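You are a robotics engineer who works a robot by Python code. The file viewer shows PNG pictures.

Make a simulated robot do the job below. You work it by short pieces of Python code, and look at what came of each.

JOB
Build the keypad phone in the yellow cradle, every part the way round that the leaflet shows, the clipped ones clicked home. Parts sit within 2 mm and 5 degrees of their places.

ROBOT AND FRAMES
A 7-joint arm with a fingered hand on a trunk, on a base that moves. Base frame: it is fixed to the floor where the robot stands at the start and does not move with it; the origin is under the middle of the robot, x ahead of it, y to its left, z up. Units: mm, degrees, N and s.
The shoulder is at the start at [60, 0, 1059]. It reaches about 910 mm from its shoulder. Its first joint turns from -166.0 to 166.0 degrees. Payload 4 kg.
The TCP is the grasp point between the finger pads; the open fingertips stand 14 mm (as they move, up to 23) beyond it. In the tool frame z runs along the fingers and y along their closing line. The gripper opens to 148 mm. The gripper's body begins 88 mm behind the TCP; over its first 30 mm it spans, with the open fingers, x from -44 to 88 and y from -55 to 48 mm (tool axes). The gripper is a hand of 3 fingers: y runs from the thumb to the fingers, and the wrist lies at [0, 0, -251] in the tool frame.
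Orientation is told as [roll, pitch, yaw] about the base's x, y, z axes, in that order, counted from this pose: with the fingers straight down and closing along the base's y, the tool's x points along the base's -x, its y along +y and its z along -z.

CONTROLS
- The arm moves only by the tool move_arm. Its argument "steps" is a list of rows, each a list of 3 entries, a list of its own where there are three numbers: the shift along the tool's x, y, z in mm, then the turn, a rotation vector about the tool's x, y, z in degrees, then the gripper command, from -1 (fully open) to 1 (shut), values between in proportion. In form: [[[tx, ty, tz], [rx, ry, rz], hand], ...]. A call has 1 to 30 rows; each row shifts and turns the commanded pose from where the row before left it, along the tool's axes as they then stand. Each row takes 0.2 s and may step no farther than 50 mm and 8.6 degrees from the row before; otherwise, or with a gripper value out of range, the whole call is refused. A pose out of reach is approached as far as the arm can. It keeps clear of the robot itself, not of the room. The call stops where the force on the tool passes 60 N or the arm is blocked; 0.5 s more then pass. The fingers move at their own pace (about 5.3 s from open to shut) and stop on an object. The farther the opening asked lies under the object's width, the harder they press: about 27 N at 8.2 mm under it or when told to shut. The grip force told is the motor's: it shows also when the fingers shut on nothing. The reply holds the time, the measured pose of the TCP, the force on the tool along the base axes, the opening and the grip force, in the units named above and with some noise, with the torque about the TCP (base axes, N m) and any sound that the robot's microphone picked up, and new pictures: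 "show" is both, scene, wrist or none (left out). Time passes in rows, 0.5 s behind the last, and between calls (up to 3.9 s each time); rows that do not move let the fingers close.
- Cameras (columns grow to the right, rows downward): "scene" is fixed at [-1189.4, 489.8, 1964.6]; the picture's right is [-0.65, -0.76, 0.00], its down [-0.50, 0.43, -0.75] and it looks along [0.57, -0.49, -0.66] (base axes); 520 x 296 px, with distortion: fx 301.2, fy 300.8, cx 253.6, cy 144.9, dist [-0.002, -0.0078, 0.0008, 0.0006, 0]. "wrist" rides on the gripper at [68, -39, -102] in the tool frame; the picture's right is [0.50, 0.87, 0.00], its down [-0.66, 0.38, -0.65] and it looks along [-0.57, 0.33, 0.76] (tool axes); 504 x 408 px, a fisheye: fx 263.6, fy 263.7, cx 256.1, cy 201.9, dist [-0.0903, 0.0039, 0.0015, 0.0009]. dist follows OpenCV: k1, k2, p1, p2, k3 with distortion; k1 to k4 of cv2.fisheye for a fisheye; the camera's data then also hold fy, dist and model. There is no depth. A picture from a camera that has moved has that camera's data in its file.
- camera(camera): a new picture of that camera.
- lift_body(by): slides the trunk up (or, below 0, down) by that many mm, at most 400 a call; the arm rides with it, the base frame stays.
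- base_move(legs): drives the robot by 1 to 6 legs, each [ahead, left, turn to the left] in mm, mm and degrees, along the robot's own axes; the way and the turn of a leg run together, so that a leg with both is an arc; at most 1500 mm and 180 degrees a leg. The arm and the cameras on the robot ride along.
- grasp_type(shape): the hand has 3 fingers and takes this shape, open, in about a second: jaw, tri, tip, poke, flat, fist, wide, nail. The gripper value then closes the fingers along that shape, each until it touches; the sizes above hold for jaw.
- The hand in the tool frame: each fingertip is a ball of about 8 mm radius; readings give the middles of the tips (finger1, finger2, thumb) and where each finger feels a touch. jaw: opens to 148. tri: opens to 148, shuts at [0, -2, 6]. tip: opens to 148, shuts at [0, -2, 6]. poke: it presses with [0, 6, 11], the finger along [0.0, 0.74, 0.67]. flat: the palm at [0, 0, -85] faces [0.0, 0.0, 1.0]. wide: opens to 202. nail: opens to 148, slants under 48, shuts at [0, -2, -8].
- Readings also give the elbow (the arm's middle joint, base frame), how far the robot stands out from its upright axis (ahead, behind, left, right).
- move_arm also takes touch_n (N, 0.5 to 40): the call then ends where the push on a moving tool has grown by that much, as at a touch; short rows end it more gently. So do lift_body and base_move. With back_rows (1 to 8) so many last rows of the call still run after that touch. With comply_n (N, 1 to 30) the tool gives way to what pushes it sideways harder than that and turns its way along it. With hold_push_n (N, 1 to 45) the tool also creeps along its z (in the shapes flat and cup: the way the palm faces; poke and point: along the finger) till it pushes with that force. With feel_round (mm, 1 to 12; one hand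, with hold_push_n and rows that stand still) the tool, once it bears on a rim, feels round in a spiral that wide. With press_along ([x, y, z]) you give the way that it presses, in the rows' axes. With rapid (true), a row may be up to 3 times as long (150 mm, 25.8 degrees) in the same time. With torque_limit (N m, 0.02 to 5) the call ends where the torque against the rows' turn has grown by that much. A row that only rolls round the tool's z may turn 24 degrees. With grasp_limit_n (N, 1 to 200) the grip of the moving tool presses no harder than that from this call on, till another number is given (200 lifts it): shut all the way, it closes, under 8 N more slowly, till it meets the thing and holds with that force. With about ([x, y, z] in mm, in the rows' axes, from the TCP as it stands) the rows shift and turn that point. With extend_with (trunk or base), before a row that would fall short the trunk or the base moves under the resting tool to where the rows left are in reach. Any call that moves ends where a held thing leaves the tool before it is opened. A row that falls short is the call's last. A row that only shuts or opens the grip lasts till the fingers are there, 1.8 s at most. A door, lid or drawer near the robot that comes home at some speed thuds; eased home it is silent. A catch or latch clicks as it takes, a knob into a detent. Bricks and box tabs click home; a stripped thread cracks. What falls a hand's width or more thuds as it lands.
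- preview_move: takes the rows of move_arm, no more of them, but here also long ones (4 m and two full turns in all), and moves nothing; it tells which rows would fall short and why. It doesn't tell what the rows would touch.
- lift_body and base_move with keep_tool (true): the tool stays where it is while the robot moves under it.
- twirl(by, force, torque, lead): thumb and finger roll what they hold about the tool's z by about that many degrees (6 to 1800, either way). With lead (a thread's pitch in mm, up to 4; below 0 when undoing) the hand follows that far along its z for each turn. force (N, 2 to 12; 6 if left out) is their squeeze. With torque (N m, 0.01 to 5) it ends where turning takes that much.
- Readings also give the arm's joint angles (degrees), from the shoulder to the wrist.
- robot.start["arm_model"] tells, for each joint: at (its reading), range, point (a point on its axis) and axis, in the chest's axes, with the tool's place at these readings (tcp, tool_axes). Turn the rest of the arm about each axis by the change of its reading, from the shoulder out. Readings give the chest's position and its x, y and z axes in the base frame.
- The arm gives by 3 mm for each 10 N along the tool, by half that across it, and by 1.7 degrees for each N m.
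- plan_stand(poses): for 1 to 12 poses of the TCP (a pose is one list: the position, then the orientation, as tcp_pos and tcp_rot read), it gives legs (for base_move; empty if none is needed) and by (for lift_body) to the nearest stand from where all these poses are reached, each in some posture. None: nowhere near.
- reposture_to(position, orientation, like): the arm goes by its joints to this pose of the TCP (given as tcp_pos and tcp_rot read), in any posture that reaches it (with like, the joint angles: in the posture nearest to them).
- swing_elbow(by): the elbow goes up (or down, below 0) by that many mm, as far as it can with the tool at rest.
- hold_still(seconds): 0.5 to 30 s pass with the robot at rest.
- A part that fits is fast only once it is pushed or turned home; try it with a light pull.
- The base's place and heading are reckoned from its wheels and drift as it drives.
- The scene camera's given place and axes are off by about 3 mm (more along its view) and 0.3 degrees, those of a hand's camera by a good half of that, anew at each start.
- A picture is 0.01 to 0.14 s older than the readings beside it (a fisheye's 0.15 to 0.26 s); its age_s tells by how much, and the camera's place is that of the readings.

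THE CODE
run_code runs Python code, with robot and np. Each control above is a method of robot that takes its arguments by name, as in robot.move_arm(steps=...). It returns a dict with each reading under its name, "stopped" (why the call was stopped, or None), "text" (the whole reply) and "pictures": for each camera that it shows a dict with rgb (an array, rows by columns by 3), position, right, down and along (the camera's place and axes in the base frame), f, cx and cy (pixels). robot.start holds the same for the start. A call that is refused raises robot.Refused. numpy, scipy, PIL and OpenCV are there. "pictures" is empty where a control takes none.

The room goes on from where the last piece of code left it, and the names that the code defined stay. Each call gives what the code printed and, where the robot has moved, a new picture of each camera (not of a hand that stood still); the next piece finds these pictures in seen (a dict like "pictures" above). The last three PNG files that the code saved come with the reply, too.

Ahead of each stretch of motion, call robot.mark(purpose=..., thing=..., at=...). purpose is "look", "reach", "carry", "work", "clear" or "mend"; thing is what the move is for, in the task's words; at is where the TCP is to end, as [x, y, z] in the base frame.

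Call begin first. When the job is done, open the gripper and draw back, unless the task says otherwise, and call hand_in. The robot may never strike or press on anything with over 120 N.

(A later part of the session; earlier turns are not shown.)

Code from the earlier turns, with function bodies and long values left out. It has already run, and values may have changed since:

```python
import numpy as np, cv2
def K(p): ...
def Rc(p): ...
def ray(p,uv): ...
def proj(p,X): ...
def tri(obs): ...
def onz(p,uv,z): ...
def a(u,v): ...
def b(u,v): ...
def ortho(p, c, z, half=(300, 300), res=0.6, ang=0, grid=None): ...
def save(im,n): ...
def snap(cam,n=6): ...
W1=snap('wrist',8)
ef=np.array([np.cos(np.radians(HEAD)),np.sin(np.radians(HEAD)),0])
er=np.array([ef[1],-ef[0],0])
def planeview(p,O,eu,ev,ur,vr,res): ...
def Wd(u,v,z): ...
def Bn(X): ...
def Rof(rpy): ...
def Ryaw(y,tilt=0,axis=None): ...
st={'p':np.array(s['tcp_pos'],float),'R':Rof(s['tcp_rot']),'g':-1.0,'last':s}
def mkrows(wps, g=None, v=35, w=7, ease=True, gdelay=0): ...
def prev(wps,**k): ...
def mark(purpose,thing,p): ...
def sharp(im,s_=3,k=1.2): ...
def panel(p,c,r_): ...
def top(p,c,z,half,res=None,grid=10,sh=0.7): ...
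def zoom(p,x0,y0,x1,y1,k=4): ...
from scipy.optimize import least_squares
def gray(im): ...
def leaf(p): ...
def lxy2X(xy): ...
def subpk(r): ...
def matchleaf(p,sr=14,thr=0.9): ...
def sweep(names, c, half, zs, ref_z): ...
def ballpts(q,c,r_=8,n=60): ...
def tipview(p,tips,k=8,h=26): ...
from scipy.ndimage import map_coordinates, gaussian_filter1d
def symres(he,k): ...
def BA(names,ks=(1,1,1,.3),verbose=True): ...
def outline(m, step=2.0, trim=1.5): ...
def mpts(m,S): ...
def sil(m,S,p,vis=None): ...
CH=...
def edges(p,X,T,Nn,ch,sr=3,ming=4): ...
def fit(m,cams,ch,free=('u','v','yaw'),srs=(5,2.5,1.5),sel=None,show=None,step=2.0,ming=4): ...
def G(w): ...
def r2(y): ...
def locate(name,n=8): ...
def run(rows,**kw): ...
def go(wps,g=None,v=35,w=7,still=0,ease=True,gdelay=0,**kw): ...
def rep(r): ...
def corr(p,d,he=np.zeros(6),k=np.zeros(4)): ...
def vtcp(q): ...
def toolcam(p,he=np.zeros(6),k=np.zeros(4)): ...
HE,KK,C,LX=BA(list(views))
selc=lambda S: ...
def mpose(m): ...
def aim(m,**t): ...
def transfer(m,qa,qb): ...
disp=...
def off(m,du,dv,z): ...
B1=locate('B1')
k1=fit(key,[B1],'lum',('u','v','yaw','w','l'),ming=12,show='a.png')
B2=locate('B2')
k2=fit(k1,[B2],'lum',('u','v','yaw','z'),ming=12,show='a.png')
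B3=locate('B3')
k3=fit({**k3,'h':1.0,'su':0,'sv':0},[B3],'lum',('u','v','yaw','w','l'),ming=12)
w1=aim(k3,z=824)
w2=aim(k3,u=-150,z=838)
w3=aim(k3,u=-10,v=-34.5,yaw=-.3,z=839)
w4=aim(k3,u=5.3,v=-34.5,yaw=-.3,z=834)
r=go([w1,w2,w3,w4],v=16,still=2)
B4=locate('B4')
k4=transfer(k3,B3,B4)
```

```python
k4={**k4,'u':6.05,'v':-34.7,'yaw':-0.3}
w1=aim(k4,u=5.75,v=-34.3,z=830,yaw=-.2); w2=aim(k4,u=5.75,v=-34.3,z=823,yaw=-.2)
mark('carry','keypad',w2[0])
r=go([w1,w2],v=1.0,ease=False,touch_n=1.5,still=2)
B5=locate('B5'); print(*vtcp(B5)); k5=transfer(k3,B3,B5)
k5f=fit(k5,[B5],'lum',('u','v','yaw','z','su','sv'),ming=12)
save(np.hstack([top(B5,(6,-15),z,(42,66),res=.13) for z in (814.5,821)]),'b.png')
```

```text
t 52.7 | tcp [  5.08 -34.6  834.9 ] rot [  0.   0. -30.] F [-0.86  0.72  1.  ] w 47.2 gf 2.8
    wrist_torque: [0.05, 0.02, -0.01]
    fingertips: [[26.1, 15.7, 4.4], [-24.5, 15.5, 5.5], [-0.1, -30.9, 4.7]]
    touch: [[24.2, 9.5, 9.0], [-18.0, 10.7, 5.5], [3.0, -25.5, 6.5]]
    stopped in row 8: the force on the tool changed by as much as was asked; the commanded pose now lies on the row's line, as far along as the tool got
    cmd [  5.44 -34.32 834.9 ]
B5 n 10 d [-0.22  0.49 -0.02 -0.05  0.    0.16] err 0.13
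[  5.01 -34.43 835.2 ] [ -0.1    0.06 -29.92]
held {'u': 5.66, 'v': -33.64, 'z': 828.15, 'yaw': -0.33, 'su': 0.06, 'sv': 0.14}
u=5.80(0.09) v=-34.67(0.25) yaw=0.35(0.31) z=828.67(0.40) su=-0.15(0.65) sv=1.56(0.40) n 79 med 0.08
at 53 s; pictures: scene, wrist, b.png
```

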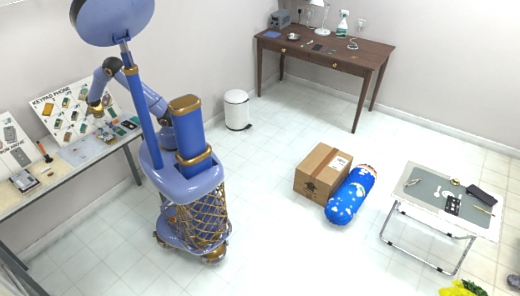

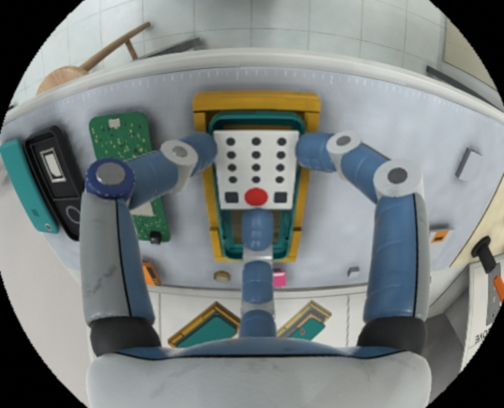

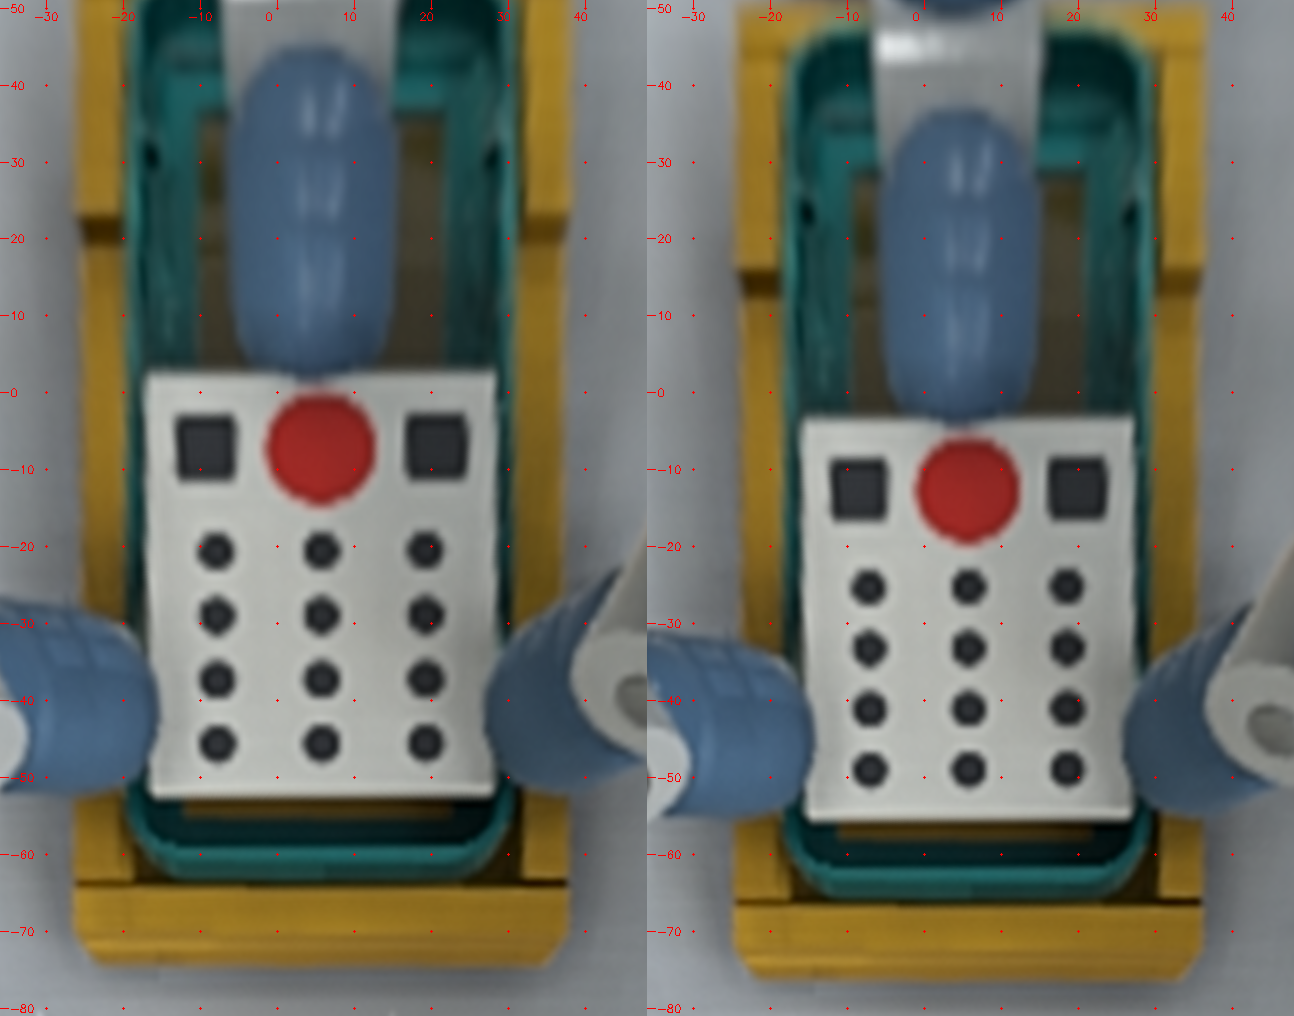

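```python
mark('clear','keypad',Wd(5,-34,848))
r=go([(st['p']+[0,0,.3],None)],g=G(62),still=2)
B6=locate('B6'); print(*vtcp(B6))
k6=fit({**k3,'u':5.7,'v':-34.4,'z':816,'yaw':0},[B6],'lum',('u','v','yaw','z','su','sv'),ming=12,show='a.png')
save(np.hstack([top(B6,(6,-15),z,(42,66),res=.13) for z in (815.5,)]),'b.png')
```

```text
t 54.2 | tcp [  5.   -34.48 835.4 ] rot [  0.   0. -30.] F [ 0.51 -0.43  0.3 ] w 62.3 gf 0.1
    mean force: [0.27, -0.12, -0.27]
    wrist_torque: [0.0, 0.01, 0.0]
    fingertips: [[34.0, 19.8, 6.6], [-33.0, 18.9, 5.0], [-0.2, -38.1, 5.8]]
    cmd [  5.44 -34.32 835.2 ]
B6 n 11 d [-0.21  0.56 -0.03 -0.03  0.    0.17] err 0.11
[  4.89 -34.3  835.63] [ -0.11   0.03 -29.91]
u=5.72(0.06) v=-35.59(0.19) yaw=0.15(0.24) z=817.76(0.32) su=-0.16(0.64) sv=-3.19(0.34) n 86 med 0.08
at 54 s; pictures: scene, wrist, a.png, b.png
```

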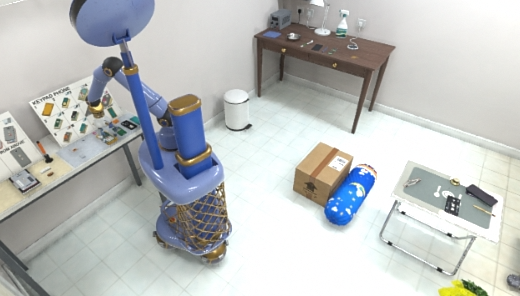

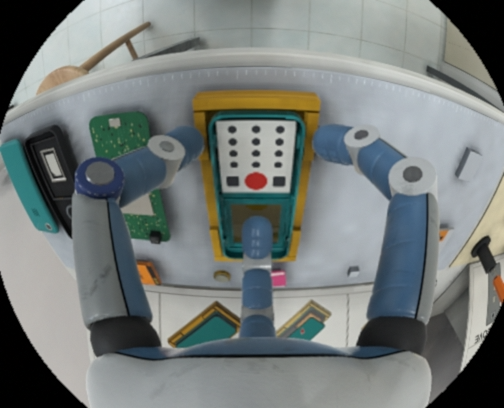

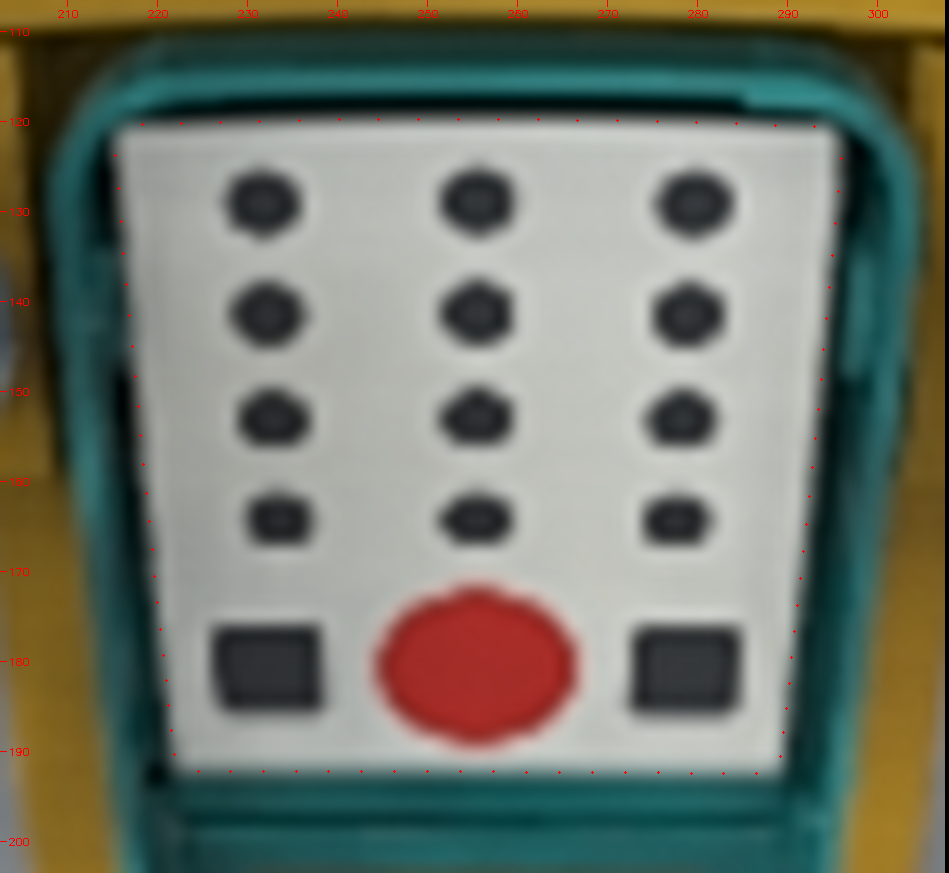

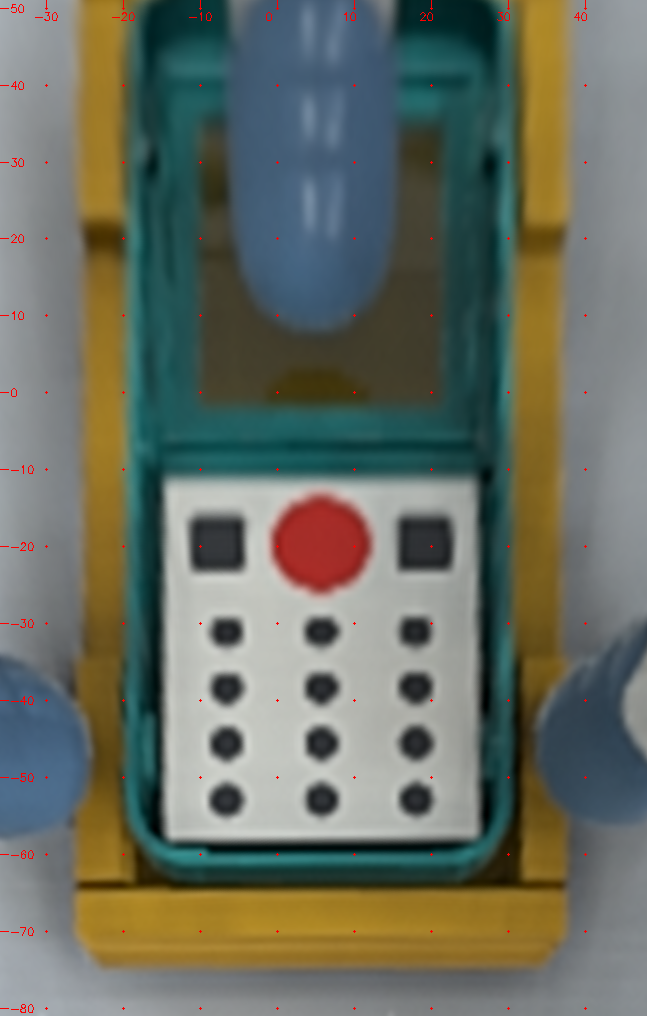

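```python
def partview(p,m,half,res=.1,dz=0):
    P,R=mpose(m); return planeview(p,P+R[:,2]*dz,R[:,0],R[:,1],(-half[0],half[0]),(-half[1],half[1]),res)
def photofit(m0,p0,m,cams,inset=1.5,free=('u','v','yaw','z','su','sv'),step=.4,keep=None,blur=(2.0,.8)):
    us=np.arange(-m0['w']/2+inset,m0['w']/2-inset,step);vs=np.arange(-m0['l']/2+inset,m0['l']/2-inset,step)
    U,V=np.meshgrid(us,vs); L=np.c_[U.ravel(),V.ravel(),0*U.ravel()]
    def samp(p,mm,b):
        P,R=mpose(mm); uv=proj(p,P+L@R.T); im=map_coordinates(p['rgb']@CH['lum'],[uv[:,1],uv[:,0]],order=1,mode='nearest').reshape(U.shape)
        im=cv2.GaussianBlur(im,(0,0),b/step*.6); return im/cv2.GaussianBlur(im,(0,0),5/step)
    m=dict(m); kp=np.ones(U.shape,bool) if keep is None else keep(U,V)
    for f in free: m.setdefault(f,0.)
    for b in blur:
        T=samp(p0,m0,b)[kp]; T=(T-T.mean())/T.std()
        def res(x):
            mm={**m,**dict(zip(free,x0+x))}; o=[]
            for p in cams:
                I=samp(p,mm,b)[kp]; o.append((I-I.mean())/I.std()-T)
            return np.concatenate(o)
        x0=np.array([m[f] for f in free],float)
        jac=lambda x:np.array([(res(x+e*.05)-res(x-e*.05))/.1 for e in np.eye(len(x))]).T
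        o=least_squares(res,np.zeros(len(free)),jac,loss='soft_l1',f_scale=.3,max_nfev=20); m.update(zip(free,map(float,x0+o.x)))
    print('photo',' '.join('%s=%.2f'%(f,m[f]) for f in free),'rms %.2f'%o.fun.std()); return m
k2=fit({**k3,'u':k2['u'],'v':k2['v']},[B2],'lum',('u','v','yaw'),ming=12)
for n,m in(('B1',k2),('B3',k3),('B4',k4),('B5',k5),('B6',k6)):
    print(n,end=' ');kk=photofit(k2,B2,m,[C[n]],inset=2)
k6=kk
```

```text
u=-170.63(0.05) v=-33.26(0.06) yaw=-1.52(0.19) n 83 med 0.07
B1 photo u=-170.99 v=-33.31 yaw=-1.53 z=813.09 su=0.08 sv=-0.16 rms 0.10
B3 photo u=-170.53 v=-34.49 yaw=-1.74 z=813.41 su=0.04 sv=-0.12 rms 0.12
B4 photo u=6.06 v=-34.31 yaw=-0.04 z=832.72 su=0.47 sv=-0.90 rms 0.14
B5 photo u=5.76 v=-33.79 yaw=0.19 z=827.91 su=-0.02 sv=1.60 rms 0.12
B6 photo u=5.74 v=-35.57 yaw=0.07 z=817.26 su=-0.04 sv=-2.46 rms 0.11
at 54 s; pictures: none, as the robot has not moved
```

```python
mark('work','keypad',Wd(5.7,-34,831.5))
r=go([(st['p']+[0,0,1.5],None)],g=G(10),still=1,grasp_limit_n=8)
r=go([(Wd(5.9,-35,830),None)],v=.9,ease=False,touch_n=1.3,still=1)
B7=locate('B7'); print(*vtcp(B7))
k7=photofit(k2,B2,k6,[B7],inset=2,keep=lambda U,V:V<-7,free=('u','v','yaw','z'))
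```

```text
t 55.1 | tcp [  5.15 -34.72 836.5 ] rot [  0.   0. -30.] F [ 0.15 -0.24 -0.4 ] w 22.7 gf 0.0
    wrist_torque: [0.01, -0.02, 0.02]
    fingertips: [[17.5, 10.6, 6.3], [-16.4, 10.0, 5.6], [-0.5, -17.4, 6.5]]
    cmd [  5.44 -34.32 836.7 ]
t 56.9 | tcp [  5.34 -34.35 832.3 ] rot [  0.   0. -30.] F [-0.68 -0.25  0.3 ] w 10.0 gf 0.0
    wrist_torque: [0.03, -0.01, 0.04]
    fingertips: [[10.7, 6.9, 6.6], [-10.7, 6.1, 6.7], [0.6, -13.3, 6.3]]
    touch: [-, -, [4.6, -14.0, 14.7]]
    stopped in row 6: the force on the tool changed by as much as was asked; the commanded pose now lies on the row's line, as far along as the tool got
    cmd [  5.74 -34.76 832.37]
B7 n 8 d [-0.25  0.75  0.66 -0.01 -0.13  0.22] err 0.09
[  4.99 -34.92 833.18] [ -0.06   0.05 -29.96]
photo u=5.60 v=-34.88 yaw=-0.03 z=815.68 rms 0.35
at 57 s; pictures: scene, wrist
```

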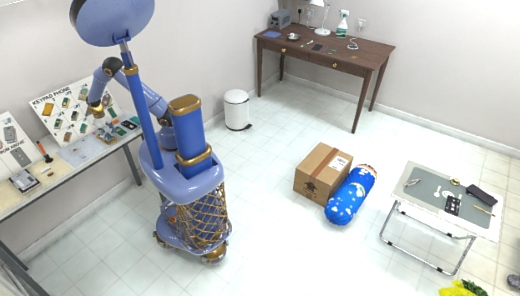

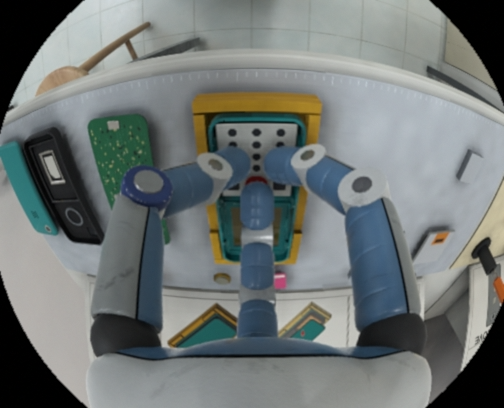

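```python
save(np.vstack([top(C[n],(6,-52),817,(36,22),res=.08,grid=5) for n in ('B6','B7')]),'a.png')
kp=lambda U,V:V<-14
for n in('B6','B7'): k7=photofit(k2,B2,k6,[C[n]],inset=1.2,keep=kp,free=('u','v','yaw','z'))
```

```text
photo u=5.77 v=-35.24 yaw=-0.02 z=816.48 rms 0.09
photo u=5.61 v=-35.10 yaw=-0.09 z=816.21 rms 0.14
at 57 s; pictures: a.png
```

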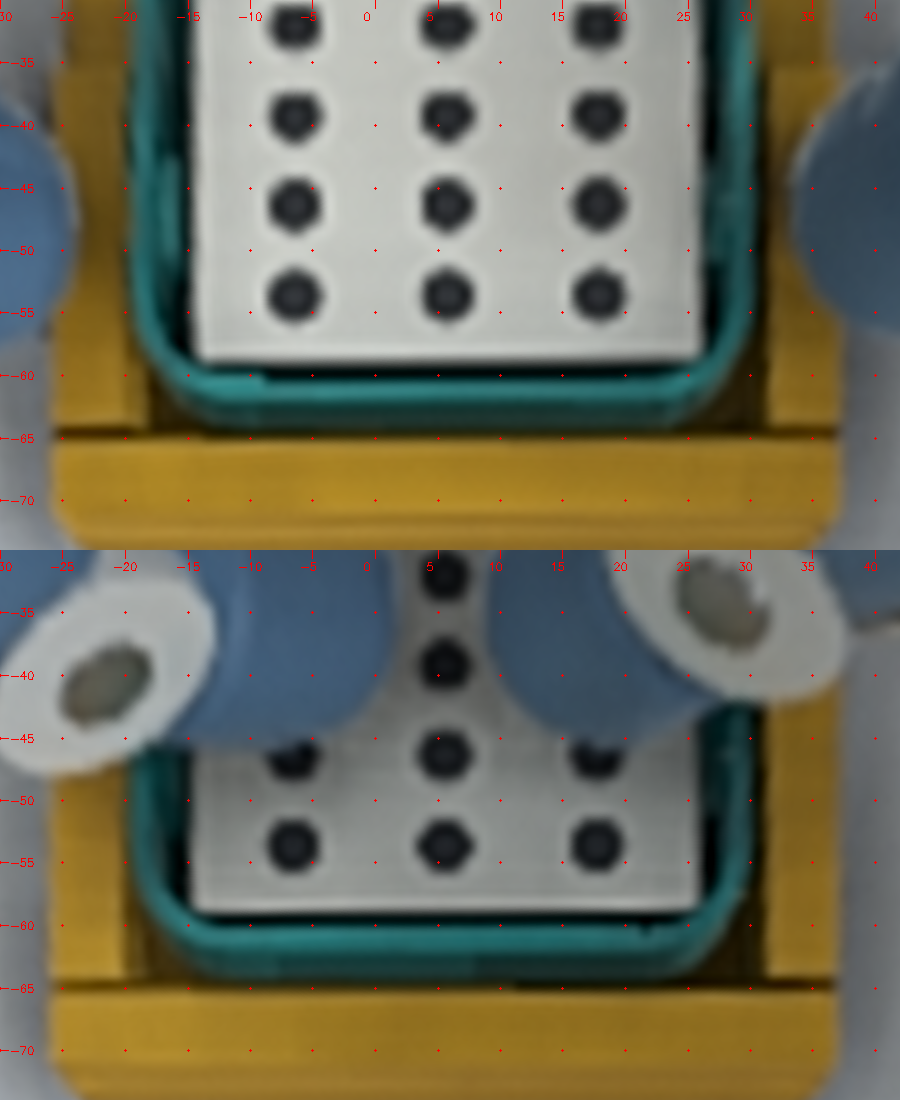

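```python
p=st['p'].copy()
r=go([(p+[0,0,-.6],None),(p+3*ef+[0,0,-.9],None)],v=.8,ease=False,still=3)
B8=locate('B8'); print(*vtcp(B8))
k8=photofit(k2,B2,k6,[B8],inset=1.2,keep=kp,free=('u','v','yaw','z'))
save(np.vstack([top(C[n],(6,-52),817,(36,22),res=.08,grid=5) for n in ('B7','B8')]),'a.png')
```

```text
t 58.6 | tcp [  4.45 -32.91 832.6 ] rot [  0.   0. -30.] F [-0.65 -0.57 -0.1 ] w 10.1 gf 0.1
    mean force: [0.02, 0.12, 0.21]
    wrist_torque: [0.01, 0.0, -0.03]
    fingertips: [[10.7, 6.9, 6.6], [-10.7, 6.1, 6.7], [0.6, -13.3, 6.3]]
    cmd [  5.74 -31.76 831.47]
B8 n 9 d [ 0.24  0.08  0.2  -0.09 -0.08  0.06] err 0.09
[  5.26 -32.06 832.39] [ -0.07   0.01 -29.94]
photo u=5.67 v=-34.02 yaw=-0.36 z=814.88 rms 0.22
at 59 s; pictures: scene, wrist, a.png
```

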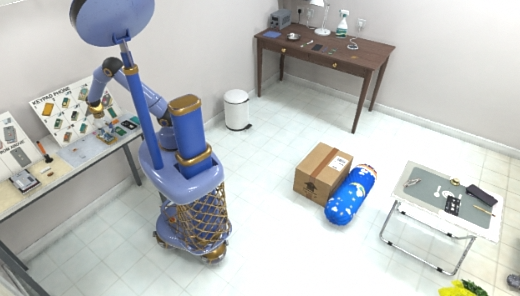

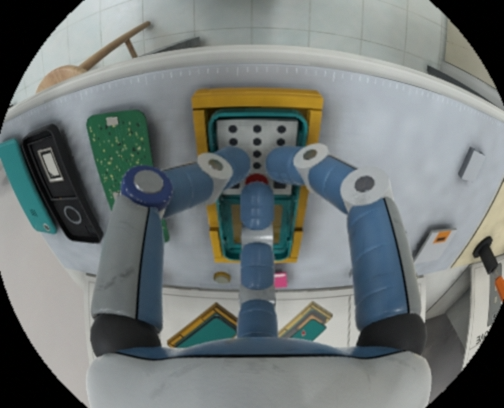

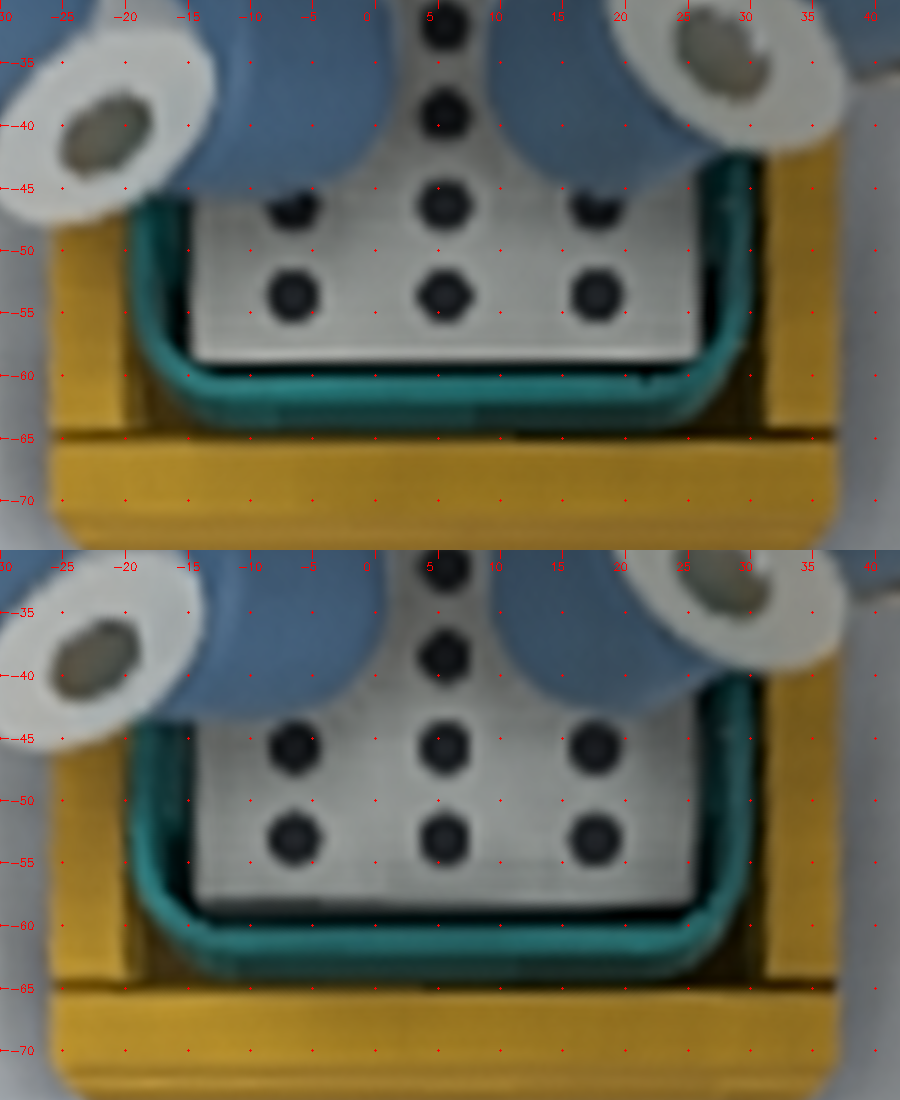

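```python
mark('clear','keypad',Wd(-8,-25,852))
r=go([(st['p']+[0,0,10],None),(Wd(-8,-25,852),None)],g=G(70),v=9,gdelay=2,still=2,grasp_limit_n=8)
B9=locate('B9'); print(*vtcp(B9))
k9=photofit(k2,B2,{**k6,'sv':0,'v':-34.5,'z':816},[B9],inset=2)
q=toolcam(W1,HE,KK)
def disc(uv,x=8.5):
    d=ray(q,uv)[0]; return q['position']+d*(x-q['position'][0])/d[0]
for nm,uv,tip in(('open',(100.5,119.2),(-82,6)),('88',(145,137.5),(-52,6)),('56',(174,148.5),(-35.4,6)),('nail0',(203.5,161.5),(-7.5,-8))):
    X=disc(uv); print(nm,X,np.hypot(tip[0]-X[1],tip[1]-X[2]),np.degrees(np.arctan2(tip[0]-X[1],tip[1]-X[2])))
save(np.hstack([top(B9,(6,-8),z,(42,66),res=.13) for z in (815,)]),'b.png')
save(zoom(B8,110,120,400,260,4),'a.png')
```

```text
t 60.1 | tcp [ -7.04 -25.87 853.3 ] rot [  0.   0. -30.] F [-0.55 -0.59 -0.4 ] w 69.5 gf 0.0
    mean force: [0.12, -0.22, -0.13]
    wrist_torque: [0.0, -0.02, -0.01]
    fingertips: [[36.9, 21.6, 5.6], [-36.2, 21.6, 6.4], [-0.3, -43.4, 6.4]]
    cmd [ -8. -25. 852.]
B9 n 16 d [0.05 0.51 0.01 0.04 0.03 0.15] err 0.09
[ -7.88 -24.98 852.89] [ -0.11   0.01 -29.86]
photo u=5.93 v=-34.12 yaw=-0.23 z=815.95 su=0.19 sv=-0.03 rms 0.13
open [  8.5  -77.18 -18.38] 24.85002332982888 -11.181205354274027
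88 [  8.5  -55.14 -17.92] 24.12088551307703 7.49132597041636
56 [  8.5  -42.37 -16.84] 23.88428282421371 16.979124998380758
nail0 [  8.5  -29.38 -16.76] 23.56583946144513 68.16840614536555
at 60 s; pictures: scene, wrist, b.png, a.png
```

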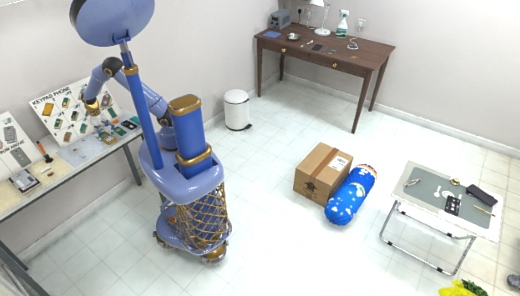

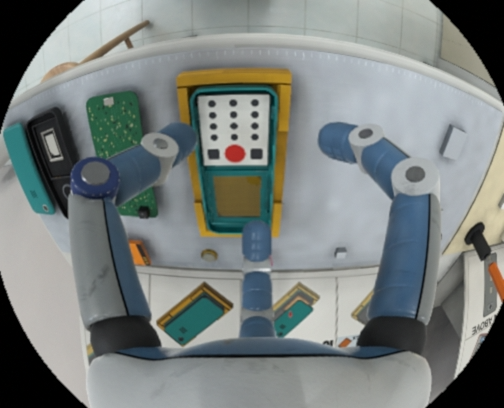

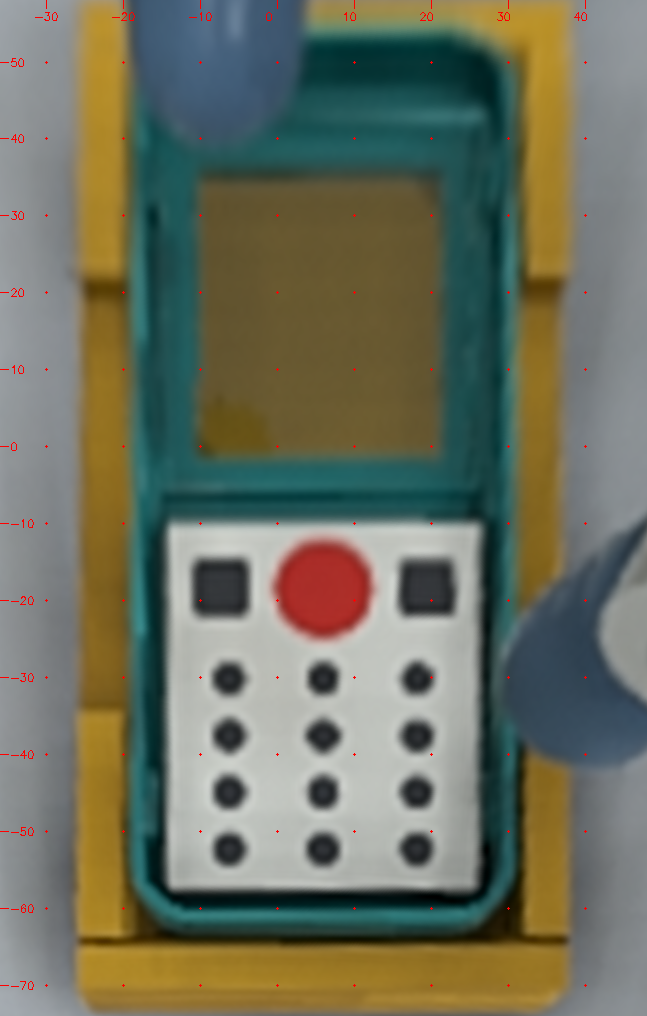

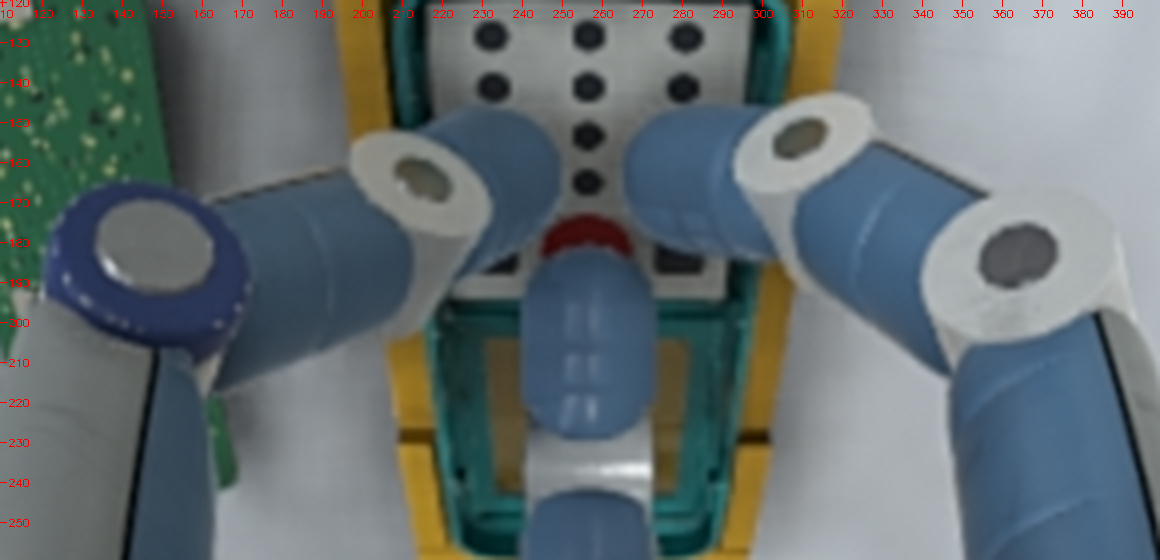

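```python
mark('reach','display',Wd(-169.6,55,819.7))
r=go([(Wd(-155,49,848),Ryaw(-29.2)),(Wd(-169.6,55,836),None)],g=G(60),v=32,still=1)
D1=locate('D1'); print(*vtcp(D1))
disp=fit({**disp,'h':0},[C[n] for n in('D1','A1','A2','A11')],'lum',('u','v','yaw','w','l','z'),ming=2.5)
d1=fit(disp,[D1],'lum',('u','v','yaw','w','l'),ming=2.5,show='a.png')
for n in('A1','A2','A11','A8'): photofit(d1,D1,d1,[C[n]],inset=2,keep=lambda U,V:(V<-3)&(abs(U)<13),free=('u','v'))
save(top(D1,(-170,55),812.8,(50,45),grid=10),'b.png')
```

```text
t 61.9 | tcp [-170.24   55.76  835.1 ] rot [ -0.4   0.1 -29.1] F [ 0.45 -0.72 -0.5 ] w 59.5 gf 0.1
    wrist_torque: [-0.01, 0.0, -0.04]
    fingertips: [[32.6, 18.8, 6.3], [-33.3, 18.7, 5.7], [-0.7, -37.9, 6.1]]
    cmd [-169.6   55.   836. ]
D1 n 43 d [-0.17 -0.19  1.39 -0.33 -0.06  0.08] err 0.14
[-169.3    54.79  837.02] [ -0.66  -0.04 -29.12]
u=-170.70(0.07) v=56.34(0.12) yaw=1.05(0.23) w=38.15(0.12) l=46.86(0.16) z=812.16(0.14) n 270 med 0.22
u=-170.73(0.07) v=56.41(0.08) yaw=1.17(0.25) w=37.92(0.13) l=46.87(0.16) n 77 med 0.10
photo u=-170.96 v=55.40 rms 0.14
photo u=-171.12 v=55.75 rms 0.14
photo u=-171.39 v=56.30 rms 0.29
photo u=-171.38 v=55.96 rms 0.14
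at 62 s; pictures: scene, wrist, a.png, b.png
```

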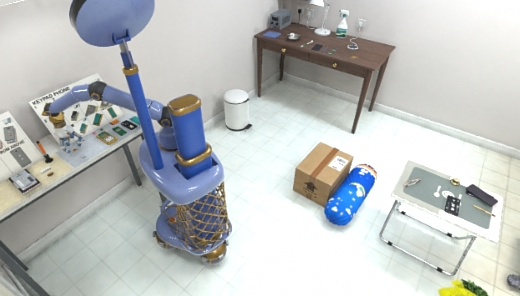

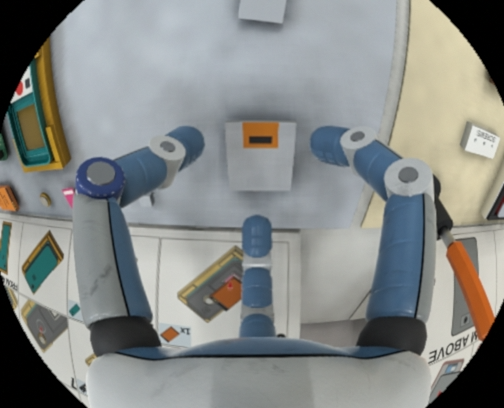

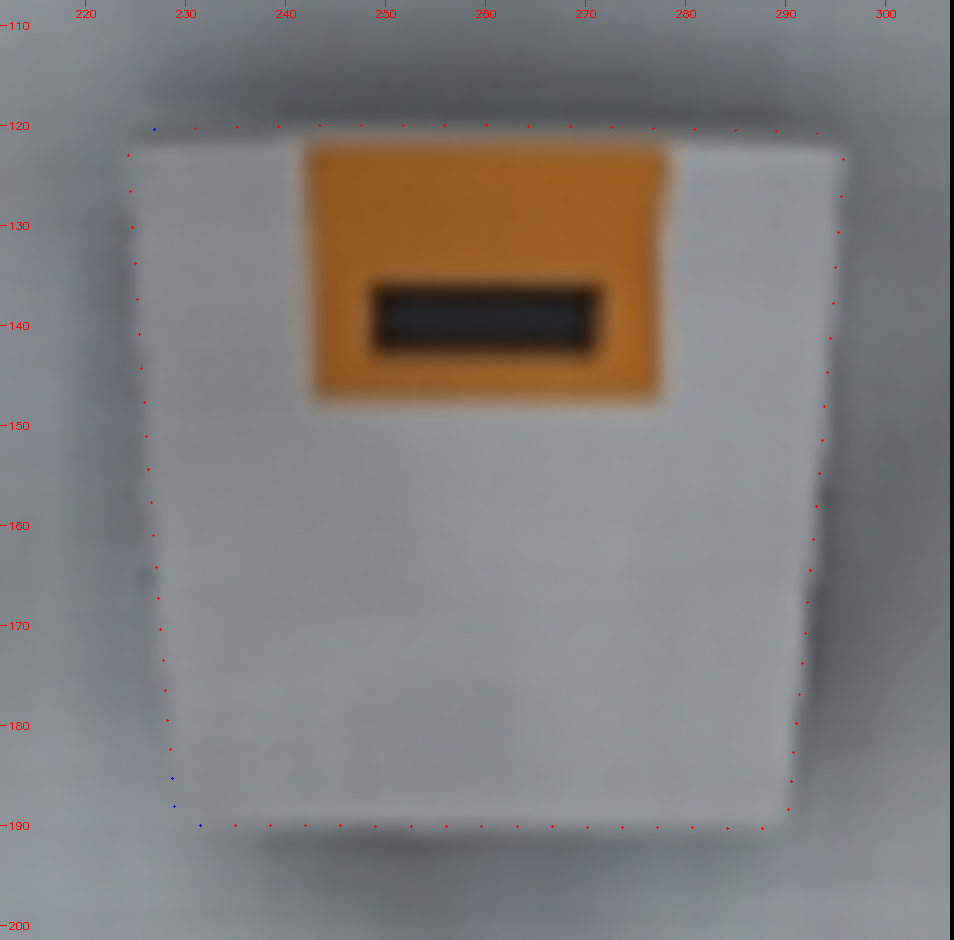

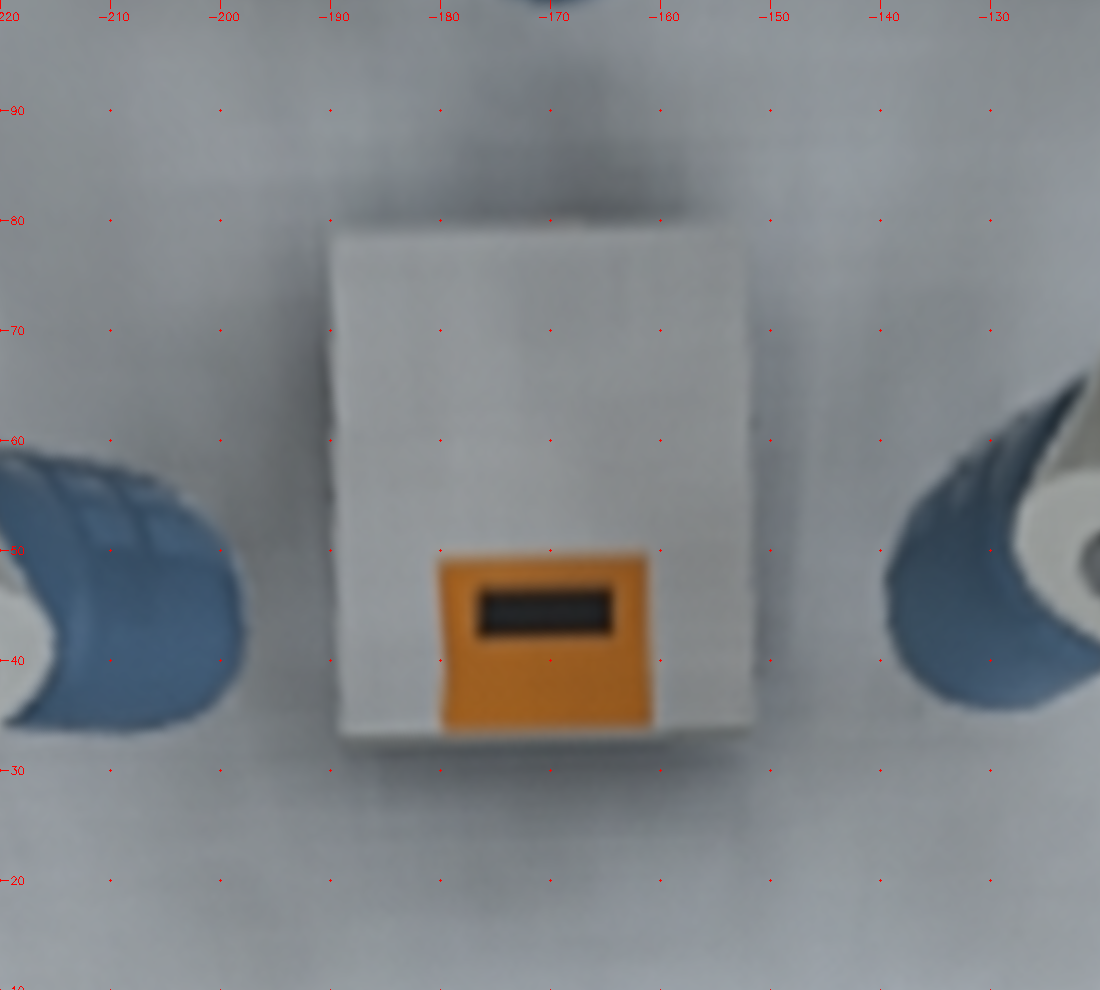

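```python
mark('reach','display',Wd(-171.5,55.6,819.2))
r=go([(Wd(-171.4,55.6,828),Ryaw(-28.9)),(Wd(-171.4,55.6,819.2),None)],g=G(56),v=6,still=2)
D2=locate('D2'); print(*vtcp(D2))
d1={**d1,'u':-170.7,'v':56.4,'z':812.8,'w':38,'l':46}
fl_=lambda U,V:(V<-3)&(abs(U)<13)
d2=photofit(d1,D1,d1,[D2],inset=2,keep=fl_,free=('u','v','yaw'))
save(top(D2,(-170,55),812.8,(50,45),grid=10),'b.png')
```

```text
t 63.2 | tcp [-170.59   55.12  820.2 ] rot [ -0.1   0.1 -29.1] F [ 0.13 -0.34  0.1 ] w 54.8 gf 0.1
    mean force: [0.41, 0.23, -0.06]
    wrist_torque: [0.0, 0.01, 0.0]
    fingertips: [[31.2, 17.8, 5.9], [-31.4, 17.9, 6.3], [0.4, -36.3, 5.3]]
    cmd [-171.4   55.6  819.2]
D2 n 31 d [-0.33  1.7  -0.16 -0.03 -0.01  0.17] err 0.11
[-172.83   55.33  819.7 ] [ -0.28   0.11 -28.92]
photo u=-170.43 v=55.77 yaw=0.89 rms 0.08
at 63 s; pictures: scene, wrist, b.png
```

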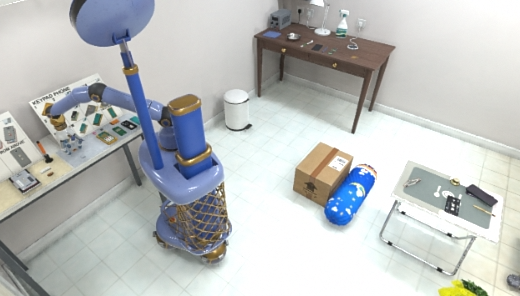

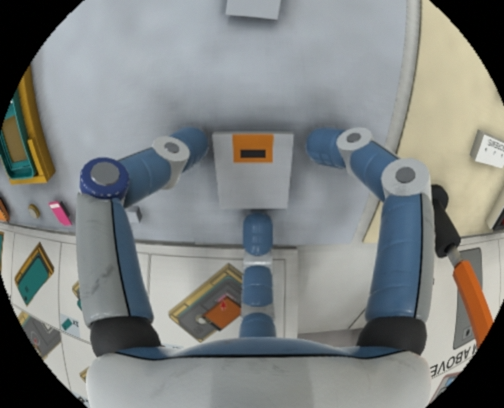

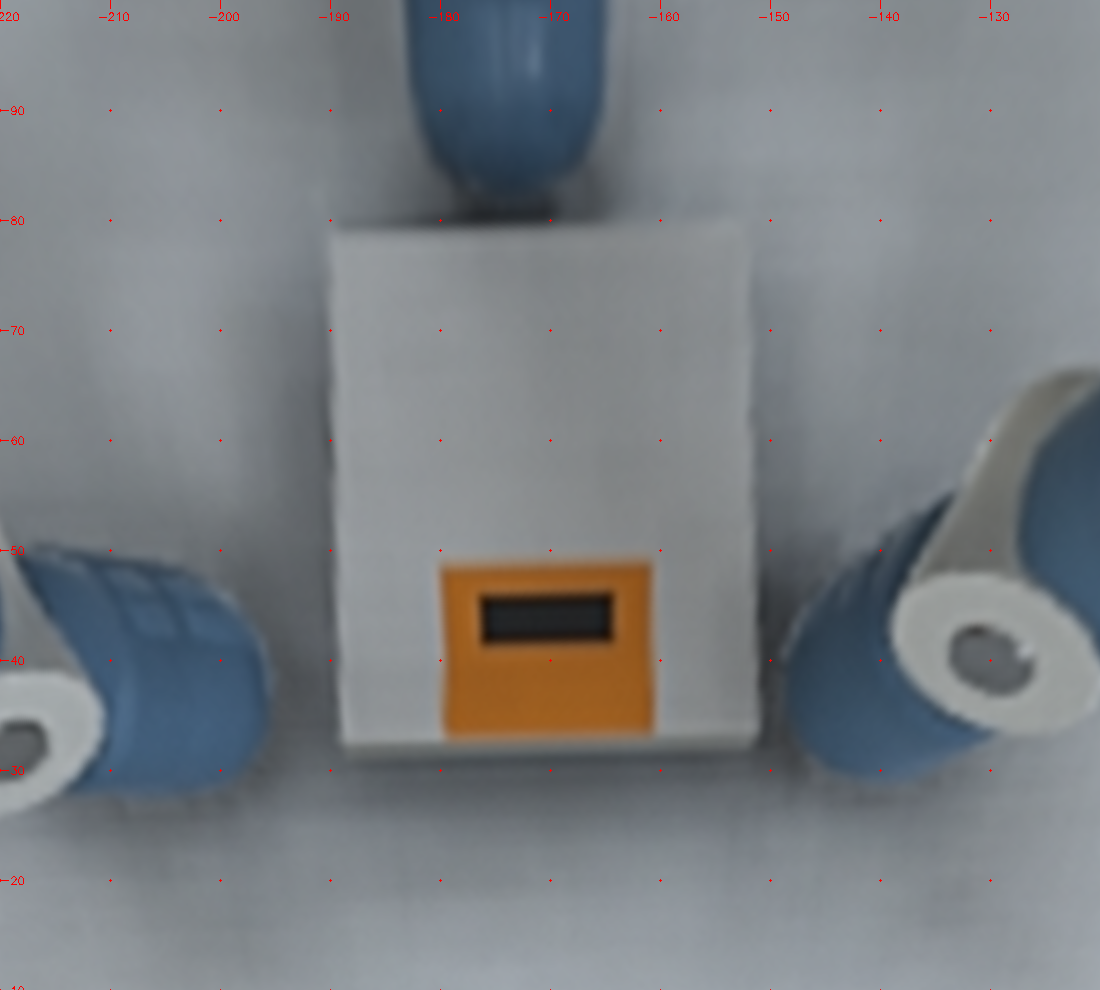

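```python
d2={**d2,'u':-170.5,'v':56.1,'yaw':1.1,'l':46.5}
r=go([(st['p']+1.6*er-0.3*ef+[0,0,.3],None)],g=G(34),gdelay=2,v=.9,ease=False,still=3,grasp_limit_n=3)
D3=locate('D3'); print(*vtcp(D3))
d3=photofit(d2,D2,d2,[D3],inset=2,keep=fl_,free=('u','v','yaw','z'))
save(top(D3,(-170,55),812.8,(50,45),grid=10),'b.png')
```

```text
t 64.9 | tcp [-168.85   56.87  820.4 ] rot [ -0.1   0.1 -29.1] F [-0.01  0.82  1.7 ] w 44.1 gf 3.1
    mean force: [0.25, 0.14, 0.09]
    wrist_torque: [0.0, 0.01, 0.02]
    fingertips: [[24.4, 13.9, 5.9], [-24.3, 14.3, 4.9], [0.0, -29.8, 6.5]]
    touch: [[20.7, 8.8, 6.8], [-18.7, 11.6, 7.2], [3.1, -24.9, 7.8]]
    cmd [-169.8   55.3  819.5]
D3 n 32 d [-1.17  1.62  0.26 -0.09  0.01  0.05] err 0.12
[-171.19   54.87  820.28] [ -0.26   0.1  -28.95]
photo u=-170.11 v=55.15 yaw=0.22 z=811.98 rms 0.09
at 65 s; pictures: scene, wrist, b.png
```

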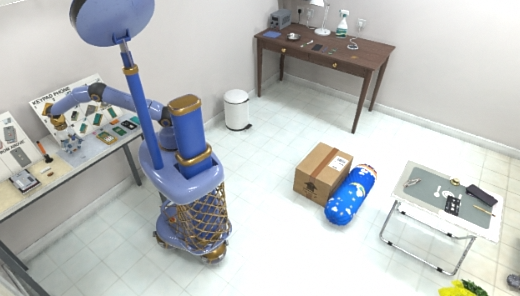

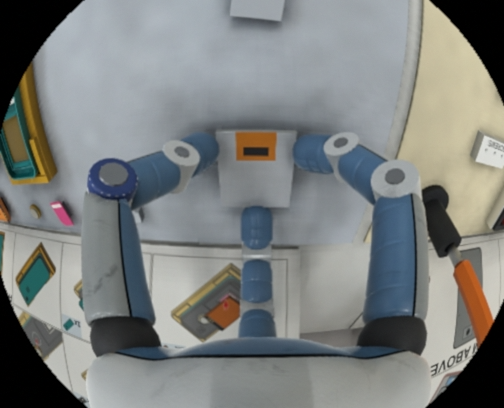

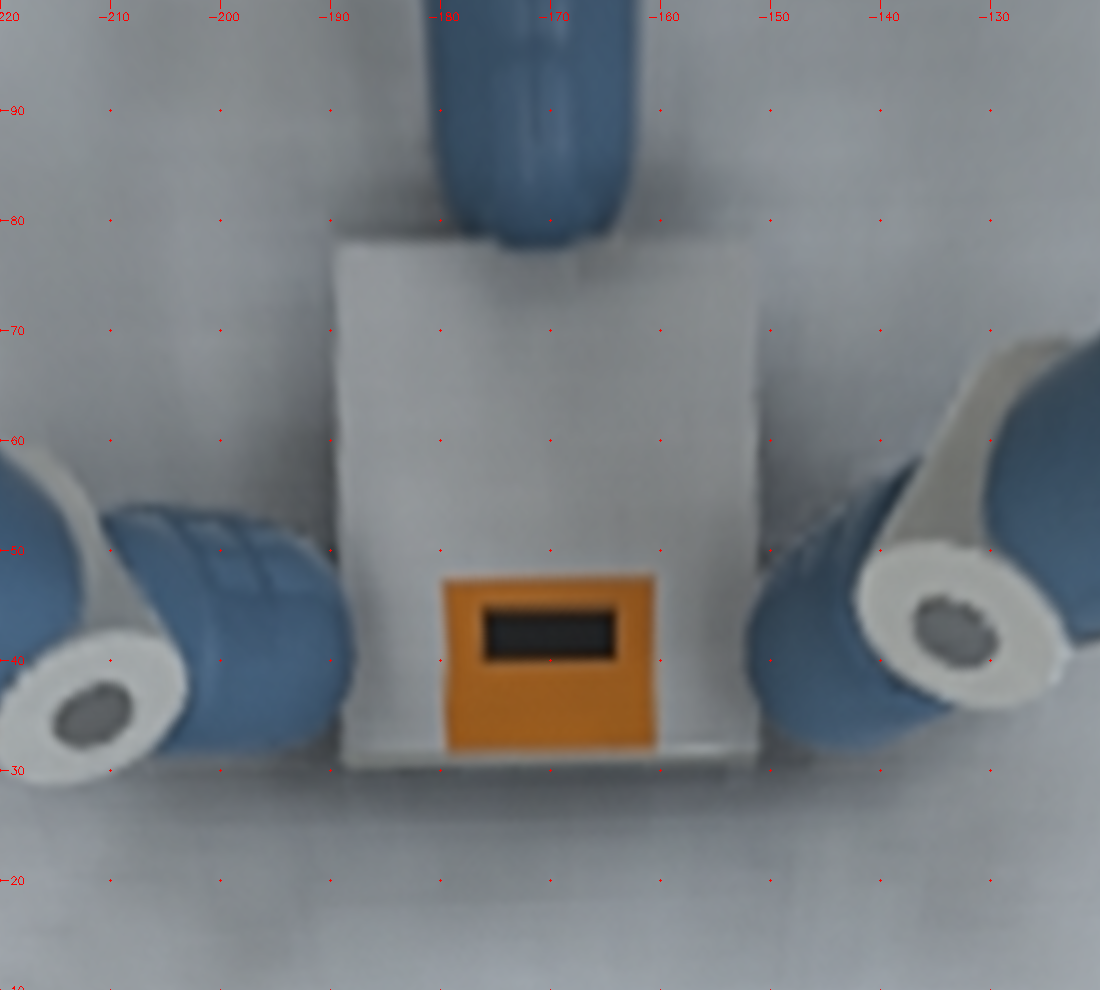

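```python
d3={**d3,'u':-170.2,'v':55.0,'z':812.8,'yaw':0.35,'l':46.3,'w':38.2}
w1=aim(d3,z=824); w2=aim(d3,u=-150,v=51,z=838); w3=aim(d3,u=-10,v=21,yaw=-.1,z=839); w4=aim(d3,u=5.2,v=18.4,yaw=-.1,z=832)
mark('carry','display',w4[0]-[0,0,4])
r=go([w1,w2,w3,w4],v=16,still=3)
D4=locate('D4'); print(*vtcp(D4)); d4=transfer(d3,D3,D4)
d4f=photofit(d3,D3,d4,[D4],inset=2,keep=fl_,free=('u','v','yaw','z'))
d4e=fit(d4,[D4],'lum',('u','v','yaw','z'),ming=5,sel=lambda S:S[:,0]!=3,srs=(2,1.5))
kk=photofit(k2,B2,k9,[D4],inset=2)
save(np.hstack([top(D4,(6,5),z,(42,66),res=.13) for z in (815,d4['z'])]),'b.png')
```

```text
t 65.9 | tcp [-149.92   50.85  843.7 ] rot [  0.    0.1 -29.1] F [0.24 0.15 0.8 ] w 37.6 gf 2.5
    wrist_torque: [-0.01, 0.01, 0.02]
    fingertips: [[21.1, 12.0, 5.1], [-20.5, 11.5, 4.5], [0.5, -25.9, 5.6]]
    stopped in row 3: the held thing left the tool; the commanded pose is now the measured one
    cmd [-149.79   51.31  843.63]
D4 n 39 d [-0.75  2.9  -0.92  0.03  0.11  0.25] err 0.1
[-153.39   51.    842.84] [ -0.08   0.16 -28.9 ]
held {'u': -152.42, 'v': 51.14, 'z': 835.35, 'yaw': 0.4, 'su': -0.19, 'sv': 0.04}
photo u=-152.35 v=56.61 yaw=-2.99 z=831.16 rms 1.21
u=-152.80(0.19) v=49.00(0.95) yaw=7.13(1.94) z=836.90(1.03) n 8 med 0.00
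photo u=24.93 v=-34.10 yaw=0.73 z=802.83 su=5.74 sv=-4.36 rms 1.20
at 66 s; pictures: scene, wrist, b.png
```

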